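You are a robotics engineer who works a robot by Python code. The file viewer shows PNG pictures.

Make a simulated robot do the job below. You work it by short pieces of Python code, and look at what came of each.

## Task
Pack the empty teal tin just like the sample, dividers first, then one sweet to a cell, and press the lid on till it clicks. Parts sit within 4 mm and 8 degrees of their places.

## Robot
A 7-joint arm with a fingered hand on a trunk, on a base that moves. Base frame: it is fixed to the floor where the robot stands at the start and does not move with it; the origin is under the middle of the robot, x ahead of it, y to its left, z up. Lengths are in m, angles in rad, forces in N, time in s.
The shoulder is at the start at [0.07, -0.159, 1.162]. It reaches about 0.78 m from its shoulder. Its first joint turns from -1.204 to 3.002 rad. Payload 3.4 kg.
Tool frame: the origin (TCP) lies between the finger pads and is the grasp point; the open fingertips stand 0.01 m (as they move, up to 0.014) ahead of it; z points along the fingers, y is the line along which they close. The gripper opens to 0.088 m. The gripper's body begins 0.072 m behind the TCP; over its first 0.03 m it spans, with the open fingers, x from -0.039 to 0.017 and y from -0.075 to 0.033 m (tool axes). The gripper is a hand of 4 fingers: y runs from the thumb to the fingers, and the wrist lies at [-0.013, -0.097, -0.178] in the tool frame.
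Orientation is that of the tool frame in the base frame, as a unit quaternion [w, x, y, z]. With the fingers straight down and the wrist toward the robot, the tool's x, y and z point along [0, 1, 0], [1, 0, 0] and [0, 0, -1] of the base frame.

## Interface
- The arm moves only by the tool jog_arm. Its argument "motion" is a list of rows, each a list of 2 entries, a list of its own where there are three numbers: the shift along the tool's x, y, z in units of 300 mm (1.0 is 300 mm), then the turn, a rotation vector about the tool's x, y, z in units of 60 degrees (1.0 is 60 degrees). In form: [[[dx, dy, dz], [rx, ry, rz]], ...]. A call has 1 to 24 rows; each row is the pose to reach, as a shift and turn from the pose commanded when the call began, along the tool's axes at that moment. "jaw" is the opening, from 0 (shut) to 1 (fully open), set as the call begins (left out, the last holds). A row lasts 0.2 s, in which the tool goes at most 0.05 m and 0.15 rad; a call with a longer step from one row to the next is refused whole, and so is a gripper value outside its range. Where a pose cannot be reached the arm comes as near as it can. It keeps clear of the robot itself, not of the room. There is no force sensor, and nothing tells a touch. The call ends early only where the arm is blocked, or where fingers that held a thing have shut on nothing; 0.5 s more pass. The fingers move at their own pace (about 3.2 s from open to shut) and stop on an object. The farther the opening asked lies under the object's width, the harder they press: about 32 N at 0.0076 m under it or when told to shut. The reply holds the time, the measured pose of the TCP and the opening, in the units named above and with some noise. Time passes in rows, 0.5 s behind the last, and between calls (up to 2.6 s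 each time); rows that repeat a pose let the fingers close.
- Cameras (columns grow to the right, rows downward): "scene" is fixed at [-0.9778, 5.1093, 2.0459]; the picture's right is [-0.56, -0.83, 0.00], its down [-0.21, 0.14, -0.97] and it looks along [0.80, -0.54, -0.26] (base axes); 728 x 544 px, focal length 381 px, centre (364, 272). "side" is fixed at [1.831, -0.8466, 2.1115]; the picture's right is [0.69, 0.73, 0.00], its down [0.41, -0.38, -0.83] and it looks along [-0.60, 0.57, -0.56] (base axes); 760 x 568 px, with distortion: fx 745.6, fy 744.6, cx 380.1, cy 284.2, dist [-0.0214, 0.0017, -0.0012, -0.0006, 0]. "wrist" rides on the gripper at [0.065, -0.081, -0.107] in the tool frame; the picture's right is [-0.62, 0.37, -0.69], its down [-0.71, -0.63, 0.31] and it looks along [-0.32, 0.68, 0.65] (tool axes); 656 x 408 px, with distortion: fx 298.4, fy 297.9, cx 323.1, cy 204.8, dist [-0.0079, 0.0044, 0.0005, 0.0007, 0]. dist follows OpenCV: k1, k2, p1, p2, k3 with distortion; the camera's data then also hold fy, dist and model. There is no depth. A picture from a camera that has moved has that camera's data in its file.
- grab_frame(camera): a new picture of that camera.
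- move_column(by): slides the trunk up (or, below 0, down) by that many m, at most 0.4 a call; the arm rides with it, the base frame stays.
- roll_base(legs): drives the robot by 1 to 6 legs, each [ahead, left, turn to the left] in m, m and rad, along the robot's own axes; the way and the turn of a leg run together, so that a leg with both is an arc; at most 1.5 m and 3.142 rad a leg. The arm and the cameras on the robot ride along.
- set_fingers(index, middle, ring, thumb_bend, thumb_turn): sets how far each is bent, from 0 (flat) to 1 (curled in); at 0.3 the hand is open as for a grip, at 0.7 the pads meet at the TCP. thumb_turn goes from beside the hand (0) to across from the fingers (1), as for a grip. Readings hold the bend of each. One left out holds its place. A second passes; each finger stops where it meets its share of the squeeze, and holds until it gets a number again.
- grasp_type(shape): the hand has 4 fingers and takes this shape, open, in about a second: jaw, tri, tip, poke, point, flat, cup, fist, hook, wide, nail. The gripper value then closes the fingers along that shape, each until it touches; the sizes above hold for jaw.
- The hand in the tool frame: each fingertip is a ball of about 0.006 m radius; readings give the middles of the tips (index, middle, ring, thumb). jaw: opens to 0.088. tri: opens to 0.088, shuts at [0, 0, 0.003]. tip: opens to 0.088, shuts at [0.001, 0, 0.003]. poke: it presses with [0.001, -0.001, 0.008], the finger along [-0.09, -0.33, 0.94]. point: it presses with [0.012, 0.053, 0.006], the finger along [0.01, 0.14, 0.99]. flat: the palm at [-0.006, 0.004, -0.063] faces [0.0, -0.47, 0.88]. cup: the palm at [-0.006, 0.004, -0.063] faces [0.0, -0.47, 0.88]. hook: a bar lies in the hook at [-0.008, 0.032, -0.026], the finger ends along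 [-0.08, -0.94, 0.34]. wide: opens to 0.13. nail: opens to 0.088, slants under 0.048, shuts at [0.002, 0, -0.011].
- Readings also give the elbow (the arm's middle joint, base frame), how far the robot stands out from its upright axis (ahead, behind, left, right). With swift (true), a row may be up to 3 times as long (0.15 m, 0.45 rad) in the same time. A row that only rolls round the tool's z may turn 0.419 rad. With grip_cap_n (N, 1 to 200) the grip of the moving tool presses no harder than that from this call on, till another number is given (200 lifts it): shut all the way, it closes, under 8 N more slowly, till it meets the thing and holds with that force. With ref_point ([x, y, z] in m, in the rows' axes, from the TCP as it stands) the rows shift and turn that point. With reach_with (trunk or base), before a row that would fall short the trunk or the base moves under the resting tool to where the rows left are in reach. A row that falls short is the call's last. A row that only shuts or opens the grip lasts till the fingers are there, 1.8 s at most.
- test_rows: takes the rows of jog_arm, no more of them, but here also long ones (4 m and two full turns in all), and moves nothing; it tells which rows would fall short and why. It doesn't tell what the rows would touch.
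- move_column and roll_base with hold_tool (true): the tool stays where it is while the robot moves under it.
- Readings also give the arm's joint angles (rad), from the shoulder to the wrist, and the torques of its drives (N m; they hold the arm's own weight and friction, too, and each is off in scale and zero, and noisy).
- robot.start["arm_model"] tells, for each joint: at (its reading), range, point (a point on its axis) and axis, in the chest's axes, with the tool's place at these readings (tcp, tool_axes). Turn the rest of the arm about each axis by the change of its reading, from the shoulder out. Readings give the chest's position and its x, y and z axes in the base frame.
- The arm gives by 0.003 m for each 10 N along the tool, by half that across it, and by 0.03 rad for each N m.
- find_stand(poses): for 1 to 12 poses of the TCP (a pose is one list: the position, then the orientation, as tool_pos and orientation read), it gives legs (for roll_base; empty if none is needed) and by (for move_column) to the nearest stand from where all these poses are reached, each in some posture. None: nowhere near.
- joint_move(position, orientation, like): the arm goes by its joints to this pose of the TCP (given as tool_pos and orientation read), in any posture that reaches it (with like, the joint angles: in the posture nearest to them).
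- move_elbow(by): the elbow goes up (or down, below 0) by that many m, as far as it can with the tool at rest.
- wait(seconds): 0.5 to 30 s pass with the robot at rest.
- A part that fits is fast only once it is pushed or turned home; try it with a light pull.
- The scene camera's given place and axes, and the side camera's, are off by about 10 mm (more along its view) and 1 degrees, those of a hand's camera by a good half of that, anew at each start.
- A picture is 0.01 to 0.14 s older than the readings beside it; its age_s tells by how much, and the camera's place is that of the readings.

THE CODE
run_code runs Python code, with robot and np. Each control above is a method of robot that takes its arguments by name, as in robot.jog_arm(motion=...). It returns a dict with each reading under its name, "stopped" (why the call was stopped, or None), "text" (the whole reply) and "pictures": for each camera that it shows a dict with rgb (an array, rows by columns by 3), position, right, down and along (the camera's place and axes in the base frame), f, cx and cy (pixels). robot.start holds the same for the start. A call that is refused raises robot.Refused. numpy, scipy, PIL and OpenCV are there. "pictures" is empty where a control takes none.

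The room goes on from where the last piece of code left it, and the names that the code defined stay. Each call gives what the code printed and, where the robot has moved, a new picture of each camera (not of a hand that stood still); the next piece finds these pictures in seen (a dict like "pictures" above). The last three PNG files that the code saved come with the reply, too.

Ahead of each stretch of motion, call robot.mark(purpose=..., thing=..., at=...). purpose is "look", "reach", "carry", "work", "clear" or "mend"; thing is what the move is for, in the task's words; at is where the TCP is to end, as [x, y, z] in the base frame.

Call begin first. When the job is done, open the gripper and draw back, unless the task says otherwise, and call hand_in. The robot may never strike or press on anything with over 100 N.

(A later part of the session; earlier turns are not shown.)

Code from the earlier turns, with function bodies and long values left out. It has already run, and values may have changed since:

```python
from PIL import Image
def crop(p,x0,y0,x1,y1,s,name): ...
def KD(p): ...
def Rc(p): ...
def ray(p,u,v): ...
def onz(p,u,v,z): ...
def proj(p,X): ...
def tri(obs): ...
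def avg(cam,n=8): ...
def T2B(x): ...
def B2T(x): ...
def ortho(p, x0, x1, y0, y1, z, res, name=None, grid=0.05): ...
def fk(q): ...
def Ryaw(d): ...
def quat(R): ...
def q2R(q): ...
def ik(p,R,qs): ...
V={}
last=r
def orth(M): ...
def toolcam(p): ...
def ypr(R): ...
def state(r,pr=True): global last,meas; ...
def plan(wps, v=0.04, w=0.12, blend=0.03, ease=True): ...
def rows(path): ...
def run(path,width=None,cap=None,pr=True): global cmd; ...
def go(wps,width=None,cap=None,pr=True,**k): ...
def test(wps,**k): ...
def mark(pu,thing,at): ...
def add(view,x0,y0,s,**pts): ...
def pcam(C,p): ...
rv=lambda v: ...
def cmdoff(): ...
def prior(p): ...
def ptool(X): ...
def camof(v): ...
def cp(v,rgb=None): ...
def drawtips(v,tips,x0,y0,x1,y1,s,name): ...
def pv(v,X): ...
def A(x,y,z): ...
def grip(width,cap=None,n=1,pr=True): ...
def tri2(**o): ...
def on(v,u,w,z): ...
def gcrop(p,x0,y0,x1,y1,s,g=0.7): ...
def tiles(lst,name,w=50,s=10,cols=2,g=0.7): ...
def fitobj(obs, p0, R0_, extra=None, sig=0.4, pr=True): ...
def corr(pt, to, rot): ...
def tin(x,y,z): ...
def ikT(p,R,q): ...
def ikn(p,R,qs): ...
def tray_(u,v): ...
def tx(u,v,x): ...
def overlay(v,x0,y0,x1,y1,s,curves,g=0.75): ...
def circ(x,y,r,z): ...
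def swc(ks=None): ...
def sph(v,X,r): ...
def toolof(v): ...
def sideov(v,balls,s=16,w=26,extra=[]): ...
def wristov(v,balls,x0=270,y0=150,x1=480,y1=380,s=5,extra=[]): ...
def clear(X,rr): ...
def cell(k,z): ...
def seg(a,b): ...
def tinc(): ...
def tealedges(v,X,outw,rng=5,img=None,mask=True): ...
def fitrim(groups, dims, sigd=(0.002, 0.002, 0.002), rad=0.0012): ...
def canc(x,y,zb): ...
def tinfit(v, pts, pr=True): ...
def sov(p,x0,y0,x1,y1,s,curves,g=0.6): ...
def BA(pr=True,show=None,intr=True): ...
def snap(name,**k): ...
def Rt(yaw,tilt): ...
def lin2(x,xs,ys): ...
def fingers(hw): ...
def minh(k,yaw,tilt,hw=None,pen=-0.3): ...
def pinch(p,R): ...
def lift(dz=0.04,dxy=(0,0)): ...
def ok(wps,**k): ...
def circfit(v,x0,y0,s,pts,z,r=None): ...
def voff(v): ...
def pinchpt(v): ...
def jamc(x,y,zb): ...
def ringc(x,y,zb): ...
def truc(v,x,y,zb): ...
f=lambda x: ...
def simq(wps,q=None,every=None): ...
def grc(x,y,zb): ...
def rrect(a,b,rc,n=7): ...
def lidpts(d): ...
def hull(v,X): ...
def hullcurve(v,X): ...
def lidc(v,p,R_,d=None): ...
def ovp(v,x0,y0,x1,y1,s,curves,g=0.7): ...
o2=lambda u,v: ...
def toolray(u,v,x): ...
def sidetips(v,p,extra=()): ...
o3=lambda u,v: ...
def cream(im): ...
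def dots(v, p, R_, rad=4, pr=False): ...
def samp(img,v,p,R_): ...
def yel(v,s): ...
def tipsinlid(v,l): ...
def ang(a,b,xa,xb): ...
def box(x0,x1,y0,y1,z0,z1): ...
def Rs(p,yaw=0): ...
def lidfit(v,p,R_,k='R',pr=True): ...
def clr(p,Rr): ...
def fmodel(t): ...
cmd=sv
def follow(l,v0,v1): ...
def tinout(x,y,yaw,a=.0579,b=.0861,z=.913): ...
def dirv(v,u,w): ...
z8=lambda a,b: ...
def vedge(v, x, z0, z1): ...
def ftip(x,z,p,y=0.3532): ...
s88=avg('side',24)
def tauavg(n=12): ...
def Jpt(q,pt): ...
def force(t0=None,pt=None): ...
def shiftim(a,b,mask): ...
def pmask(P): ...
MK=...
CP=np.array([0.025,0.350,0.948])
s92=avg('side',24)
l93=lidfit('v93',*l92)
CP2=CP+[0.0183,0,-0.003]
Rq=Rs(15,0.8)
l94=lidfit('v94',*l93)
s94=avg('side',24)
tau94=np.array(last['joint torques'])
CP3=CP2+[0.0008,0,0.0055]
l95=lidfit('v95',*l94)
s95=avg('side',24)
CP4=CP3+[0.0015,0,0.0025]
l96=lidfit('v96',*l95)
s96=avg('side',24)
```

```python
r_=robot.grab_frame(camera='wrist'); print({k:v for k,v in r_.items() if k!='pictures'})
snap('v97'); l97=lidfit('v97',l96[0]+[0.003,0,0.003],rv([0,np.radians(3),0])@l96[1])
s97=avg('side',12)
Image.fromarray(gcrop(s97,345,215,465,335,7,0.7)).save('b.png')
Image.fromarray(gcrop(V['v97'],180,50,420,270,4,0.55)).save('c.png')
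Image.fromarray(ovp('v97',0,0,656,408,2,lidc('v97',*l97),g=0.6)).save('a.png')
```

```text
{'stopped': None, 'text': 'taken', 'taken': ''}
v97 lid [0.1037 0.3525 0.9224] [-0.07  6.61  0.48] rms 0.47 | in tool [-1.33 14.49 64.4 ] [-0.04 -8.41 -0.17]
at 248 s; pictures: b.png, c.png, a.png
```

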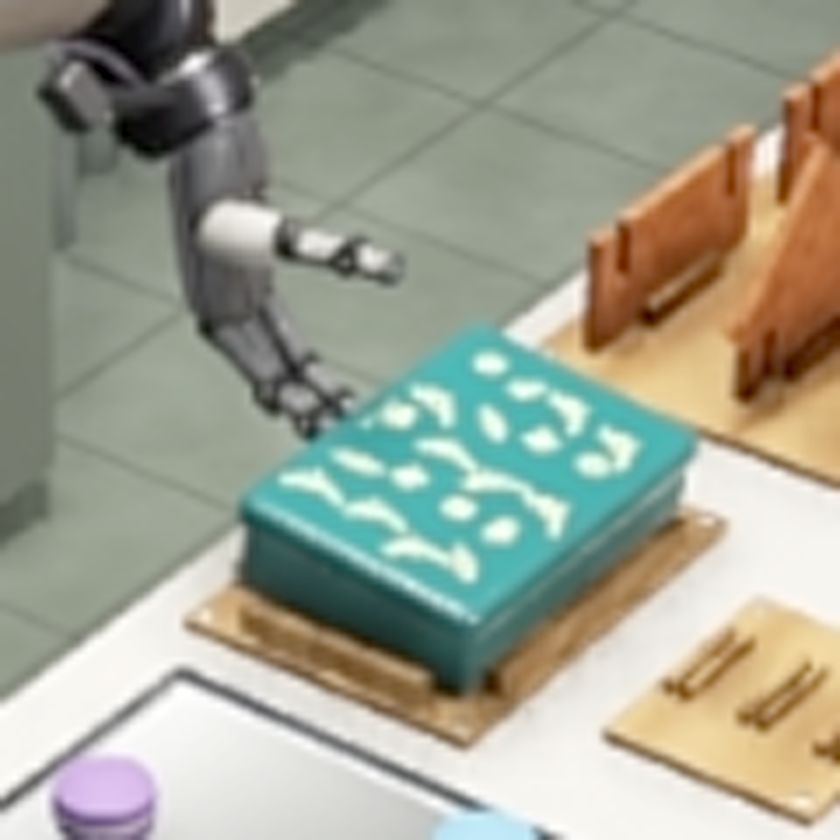

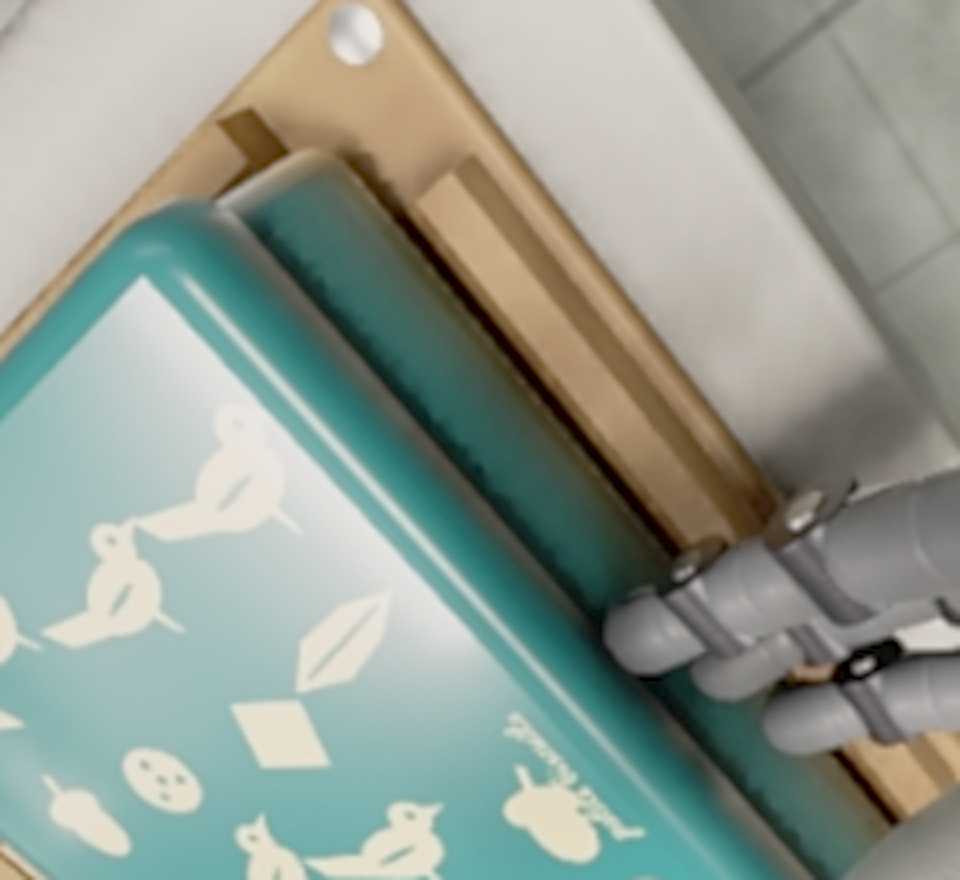

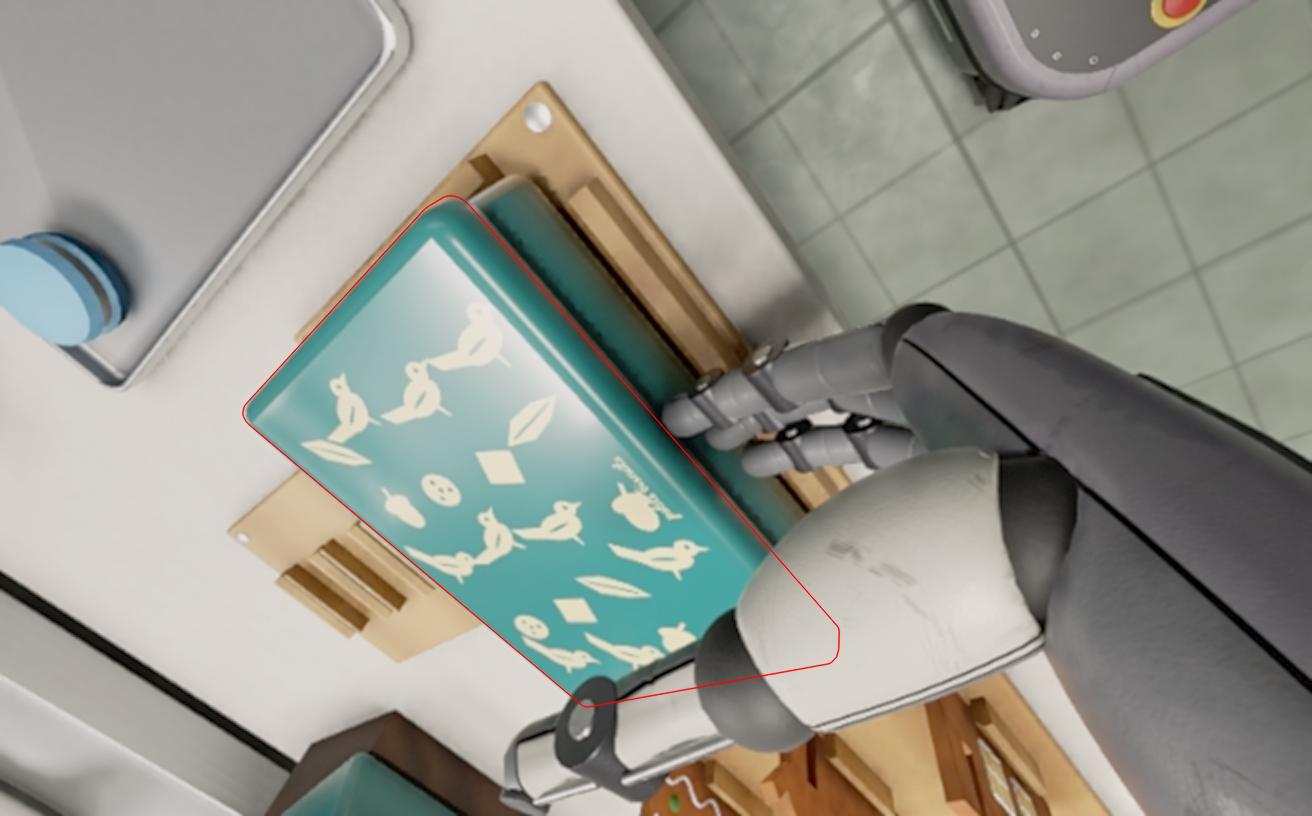

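```python
snap('v98',n=1,side=False); l98=lidfit('v98',*l97)
e_=np.array([-0.060,0,-0.013]); dn=(l95[0]+l95[1]@e_)-(l98[0]+l98[1]@e_); print(dn)
assert -0.016<dn[2]<0.001
D1=np.array([dn[0]-0.001,0,max(dn[2]-0.002,-0.0155)])
c0_=cmd[0].copy()
path=[(c0_+D1*f_,Rq) for f_ in np.linspace(0.1,1,10)]+[(c0_+D1+d_,Rq) for d_ in np.array([[-0.002,0,-0.0007],[-0.005,0,-0.0015],[-0.010,0,-0.0015],[-0.020,0,0.001],[-0.026,0,0.004]])]
mark('clear','lid',path[-1][0])
run(path)
snap('v99',n=3,side=False); l99=lidfit('v99',*l95); tipsinlid('v99',l99)
Image.fromarray(gcrop(V['v99'],180,50,420,270,4,0.55)).save('c.png')
```

```text
v98 lid [0.1034 0.3524 0.922 ] [-0.07  6.22  0.49] rms 0.44 | in tool [-1.32 14.96 64.17] [-0.04 -8.79 -0.16]
[-0.0028  0.0001 -0.0118]
t 253.8 stopped None cmd [0.0158 0.35   0.9432] [   0.    75.  -179.2] | cam [0.0158 0.3511 0.9442] [   0.26   75.04 -179.04] | read [0.0161 0.351  0.9426] w 0.0829
  tips [[0.0047, 0.0488, 0.0012], [-0.0086, 0.05, 0.0039], [-0.0231, 0.0496, -0.0008], [0.0007, -0.0501, 0.0007]] bend [0.3, 0.3, 0.3, 0.34, 0.97]
  q [1.616, 0.55, 1.211, 2.318, 0.716, 1.489, 1.908] tau [9.58, -0.2, 5.07, 0.64, -0.26, 0.23, 0.01] trunk [-0.785, 0.055]
v99 lid [0.0989 0.3521 0.916 ] [-0.05  0.3   0.75] rms 0.39 | in tool [-0.93  4.58 87.02] [ -0.05 -14.62   0.1 ]
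[[-94.2  -5.4 -21.1]
 [-91.9   7.9 -23. ]
 [-96.3  22.4 -21.4]
 [-69.7  -1.5  74.7]]
at 254 s; pictures: scene, wrist, side, c.png
```

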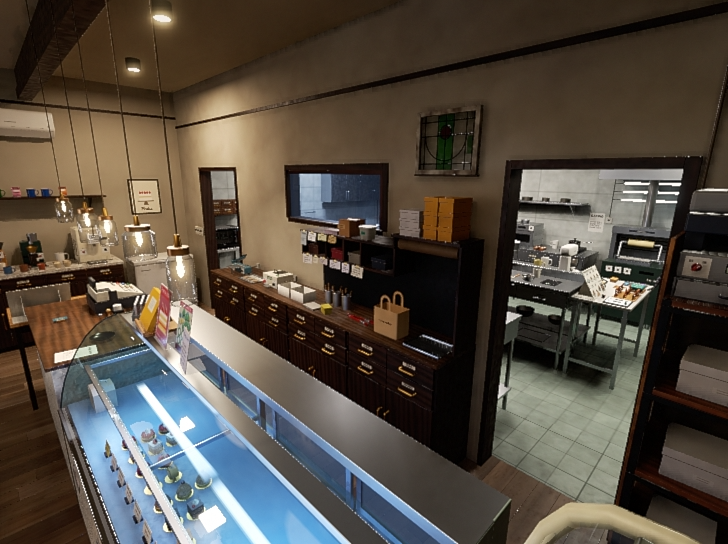

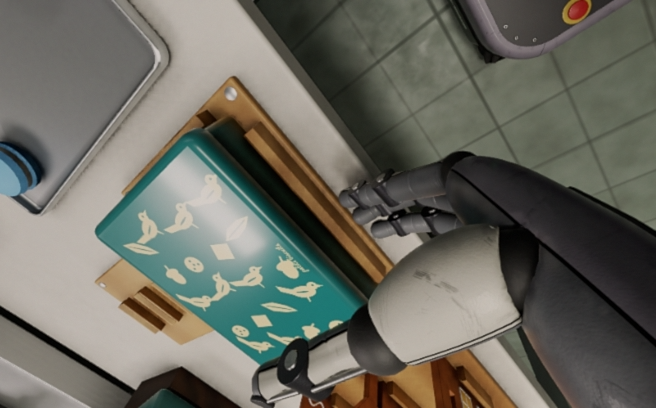

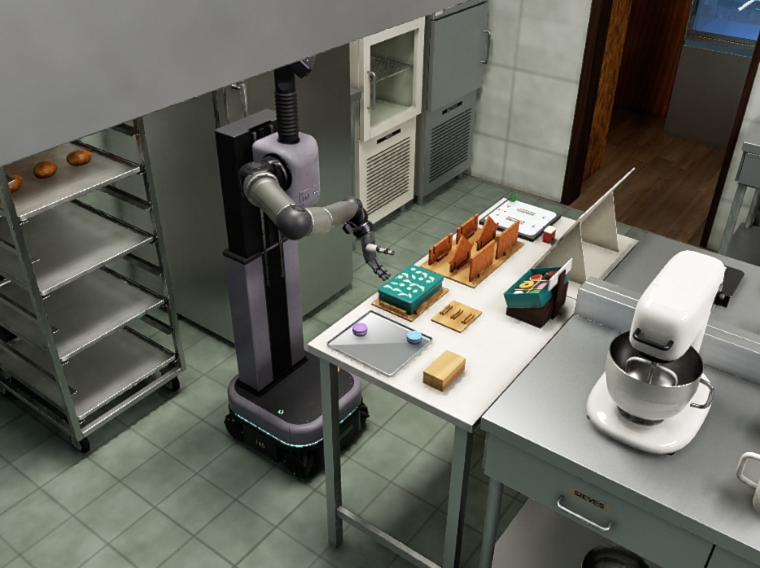

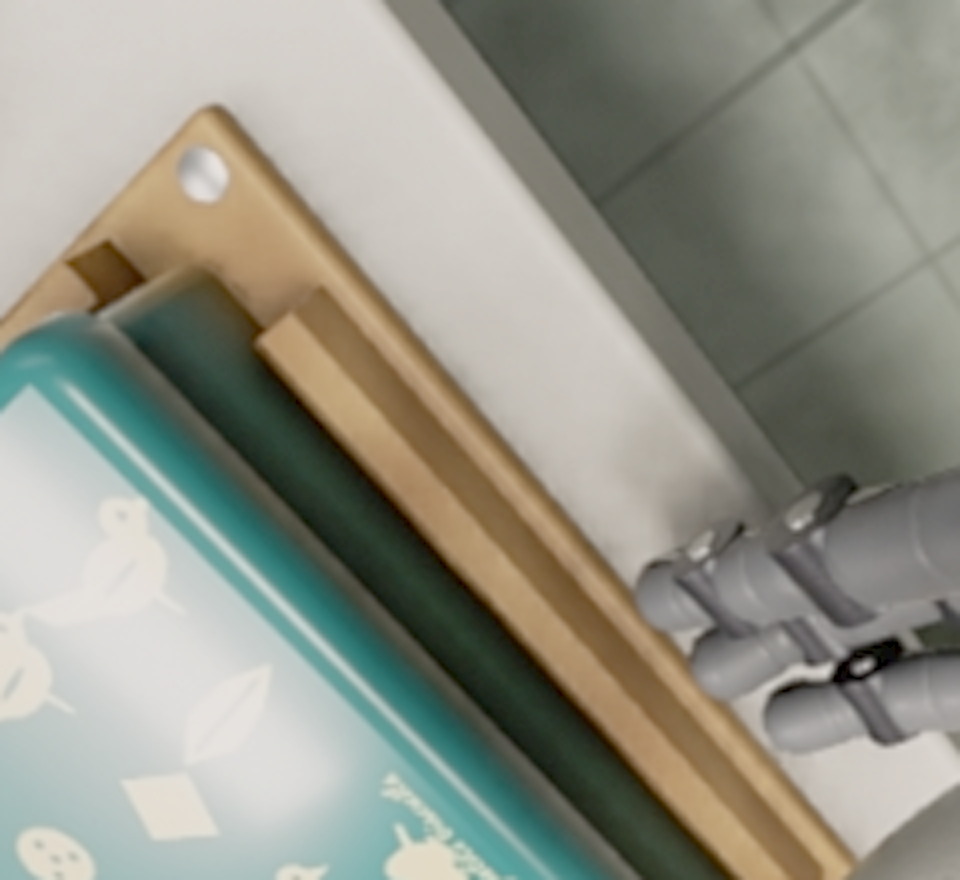

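```python
EP=np.array([-0.015,0.35,1.07])
wps=[(EP,Rs(25,0.8))]
ok(wps,v=0.03)
mark('clear','tin',EP)
go(wps,v=0.03,width=0.088)
snap('v100'); l100=lidfit('v100',*l99)
s100=avg('side',24)
print('vs before press',{k_:shiftim(s88,s100,m_) for k_,m_ in MK.items()})
print('vs after press',{k_:shiftim(s92,s100,m_) for k_,m_ in MK.items()})
Image.fromarray(np.vstack([gcrop(robot.start['pictures']['side'],290,170,650,410,3,0.8),gcrop(s100,290,170,650,410,3,0.8)])).save('a.png')
```

```text
t 255.6 stopped None cmd [-0.015  0.35   1.07 ] [   0.    65.  -179.2] | cam [-0.0183  0.3488  1.072 ] [   0.13   64.98 -179.14] | read [-0.0172  0.3488  1.0705] w 0.0829
  tips [[0.0047, 0.0488, 0.0012], [-0.0086, 0.05, 0.0039], [-0.0231, 0.0496, -0.0008], [0.0007, -0.0501, 0.0007]] bend [0.3, 0.3, 0.3, 0.34, 0.97]
  q [1.883, 0.614, 1.573, 2.356, 1.396, 1.6, 1.735] tau [8.79, 0.21, 4.79, -1.6, -0.24, 0.17, -0.02] trunk [-0.785, 0.055]
v100 lid [0.1001 0.352  0.9152] [-0.04 -0.7   0.68] rms 0.62 | in tool [ -1.34  91.25 170.99] [ -0.   -25.7   -0.09]
vs before press {'lid near-right': array([-0.171,  0.31 ]), 'lid far-left': array([-0.293,  0.196]), 'tin foot': array([-0.052,  0.02 ]), 'static': array([-0.005, -0.008]), 'tin near wall edge': array([-0.004, -0.266])}
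vs after press {'lid near-right': array([0.027, 0.081]), 'lid far-left': array([-0.093, -0.008]), 'tin foot': array([-0.014,  0.053]), 'static': array([0., 0.]), 'tin near wall edge': array([0.039, 0.109])}
at 256 s; pictures: scene, wrist, side, a.png
```

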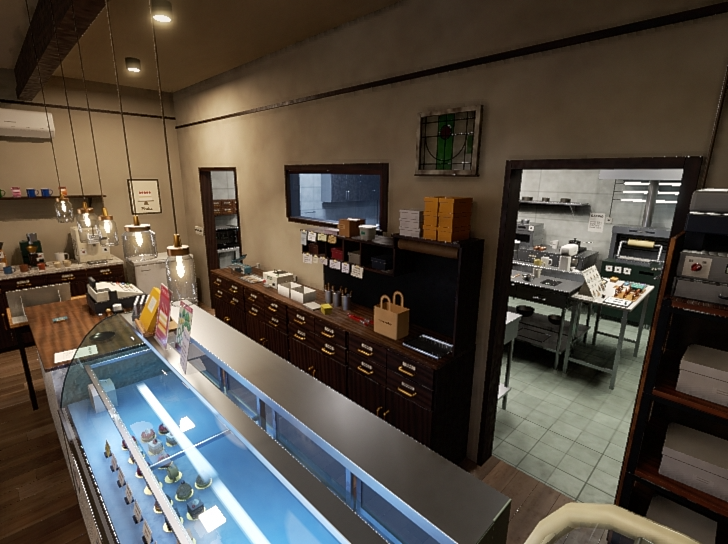

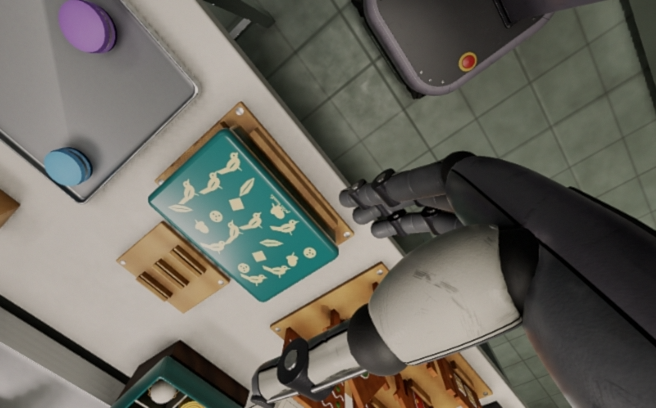

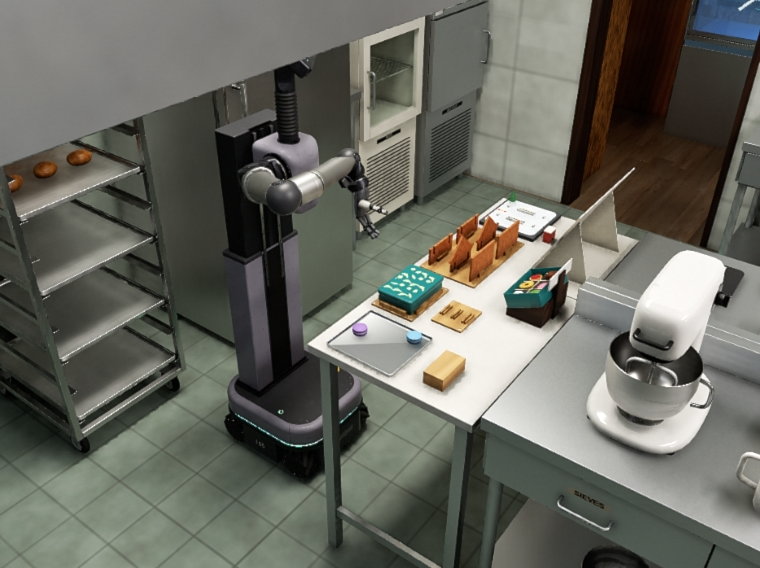

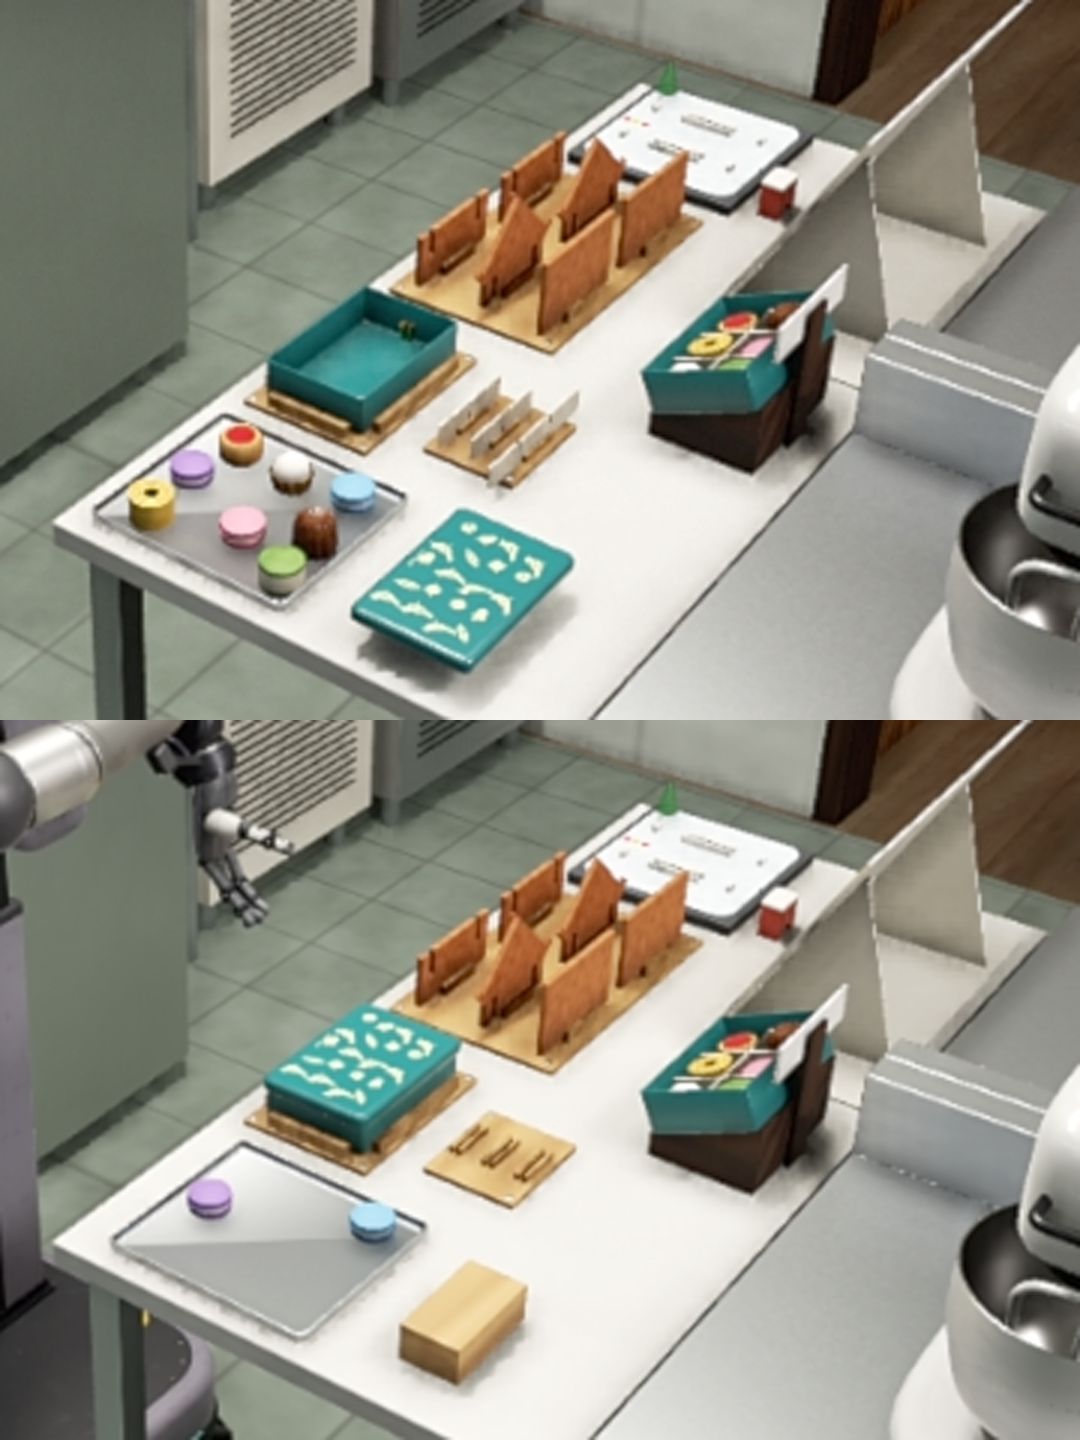

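Request:
hand_in()

```text
Handed in.
```

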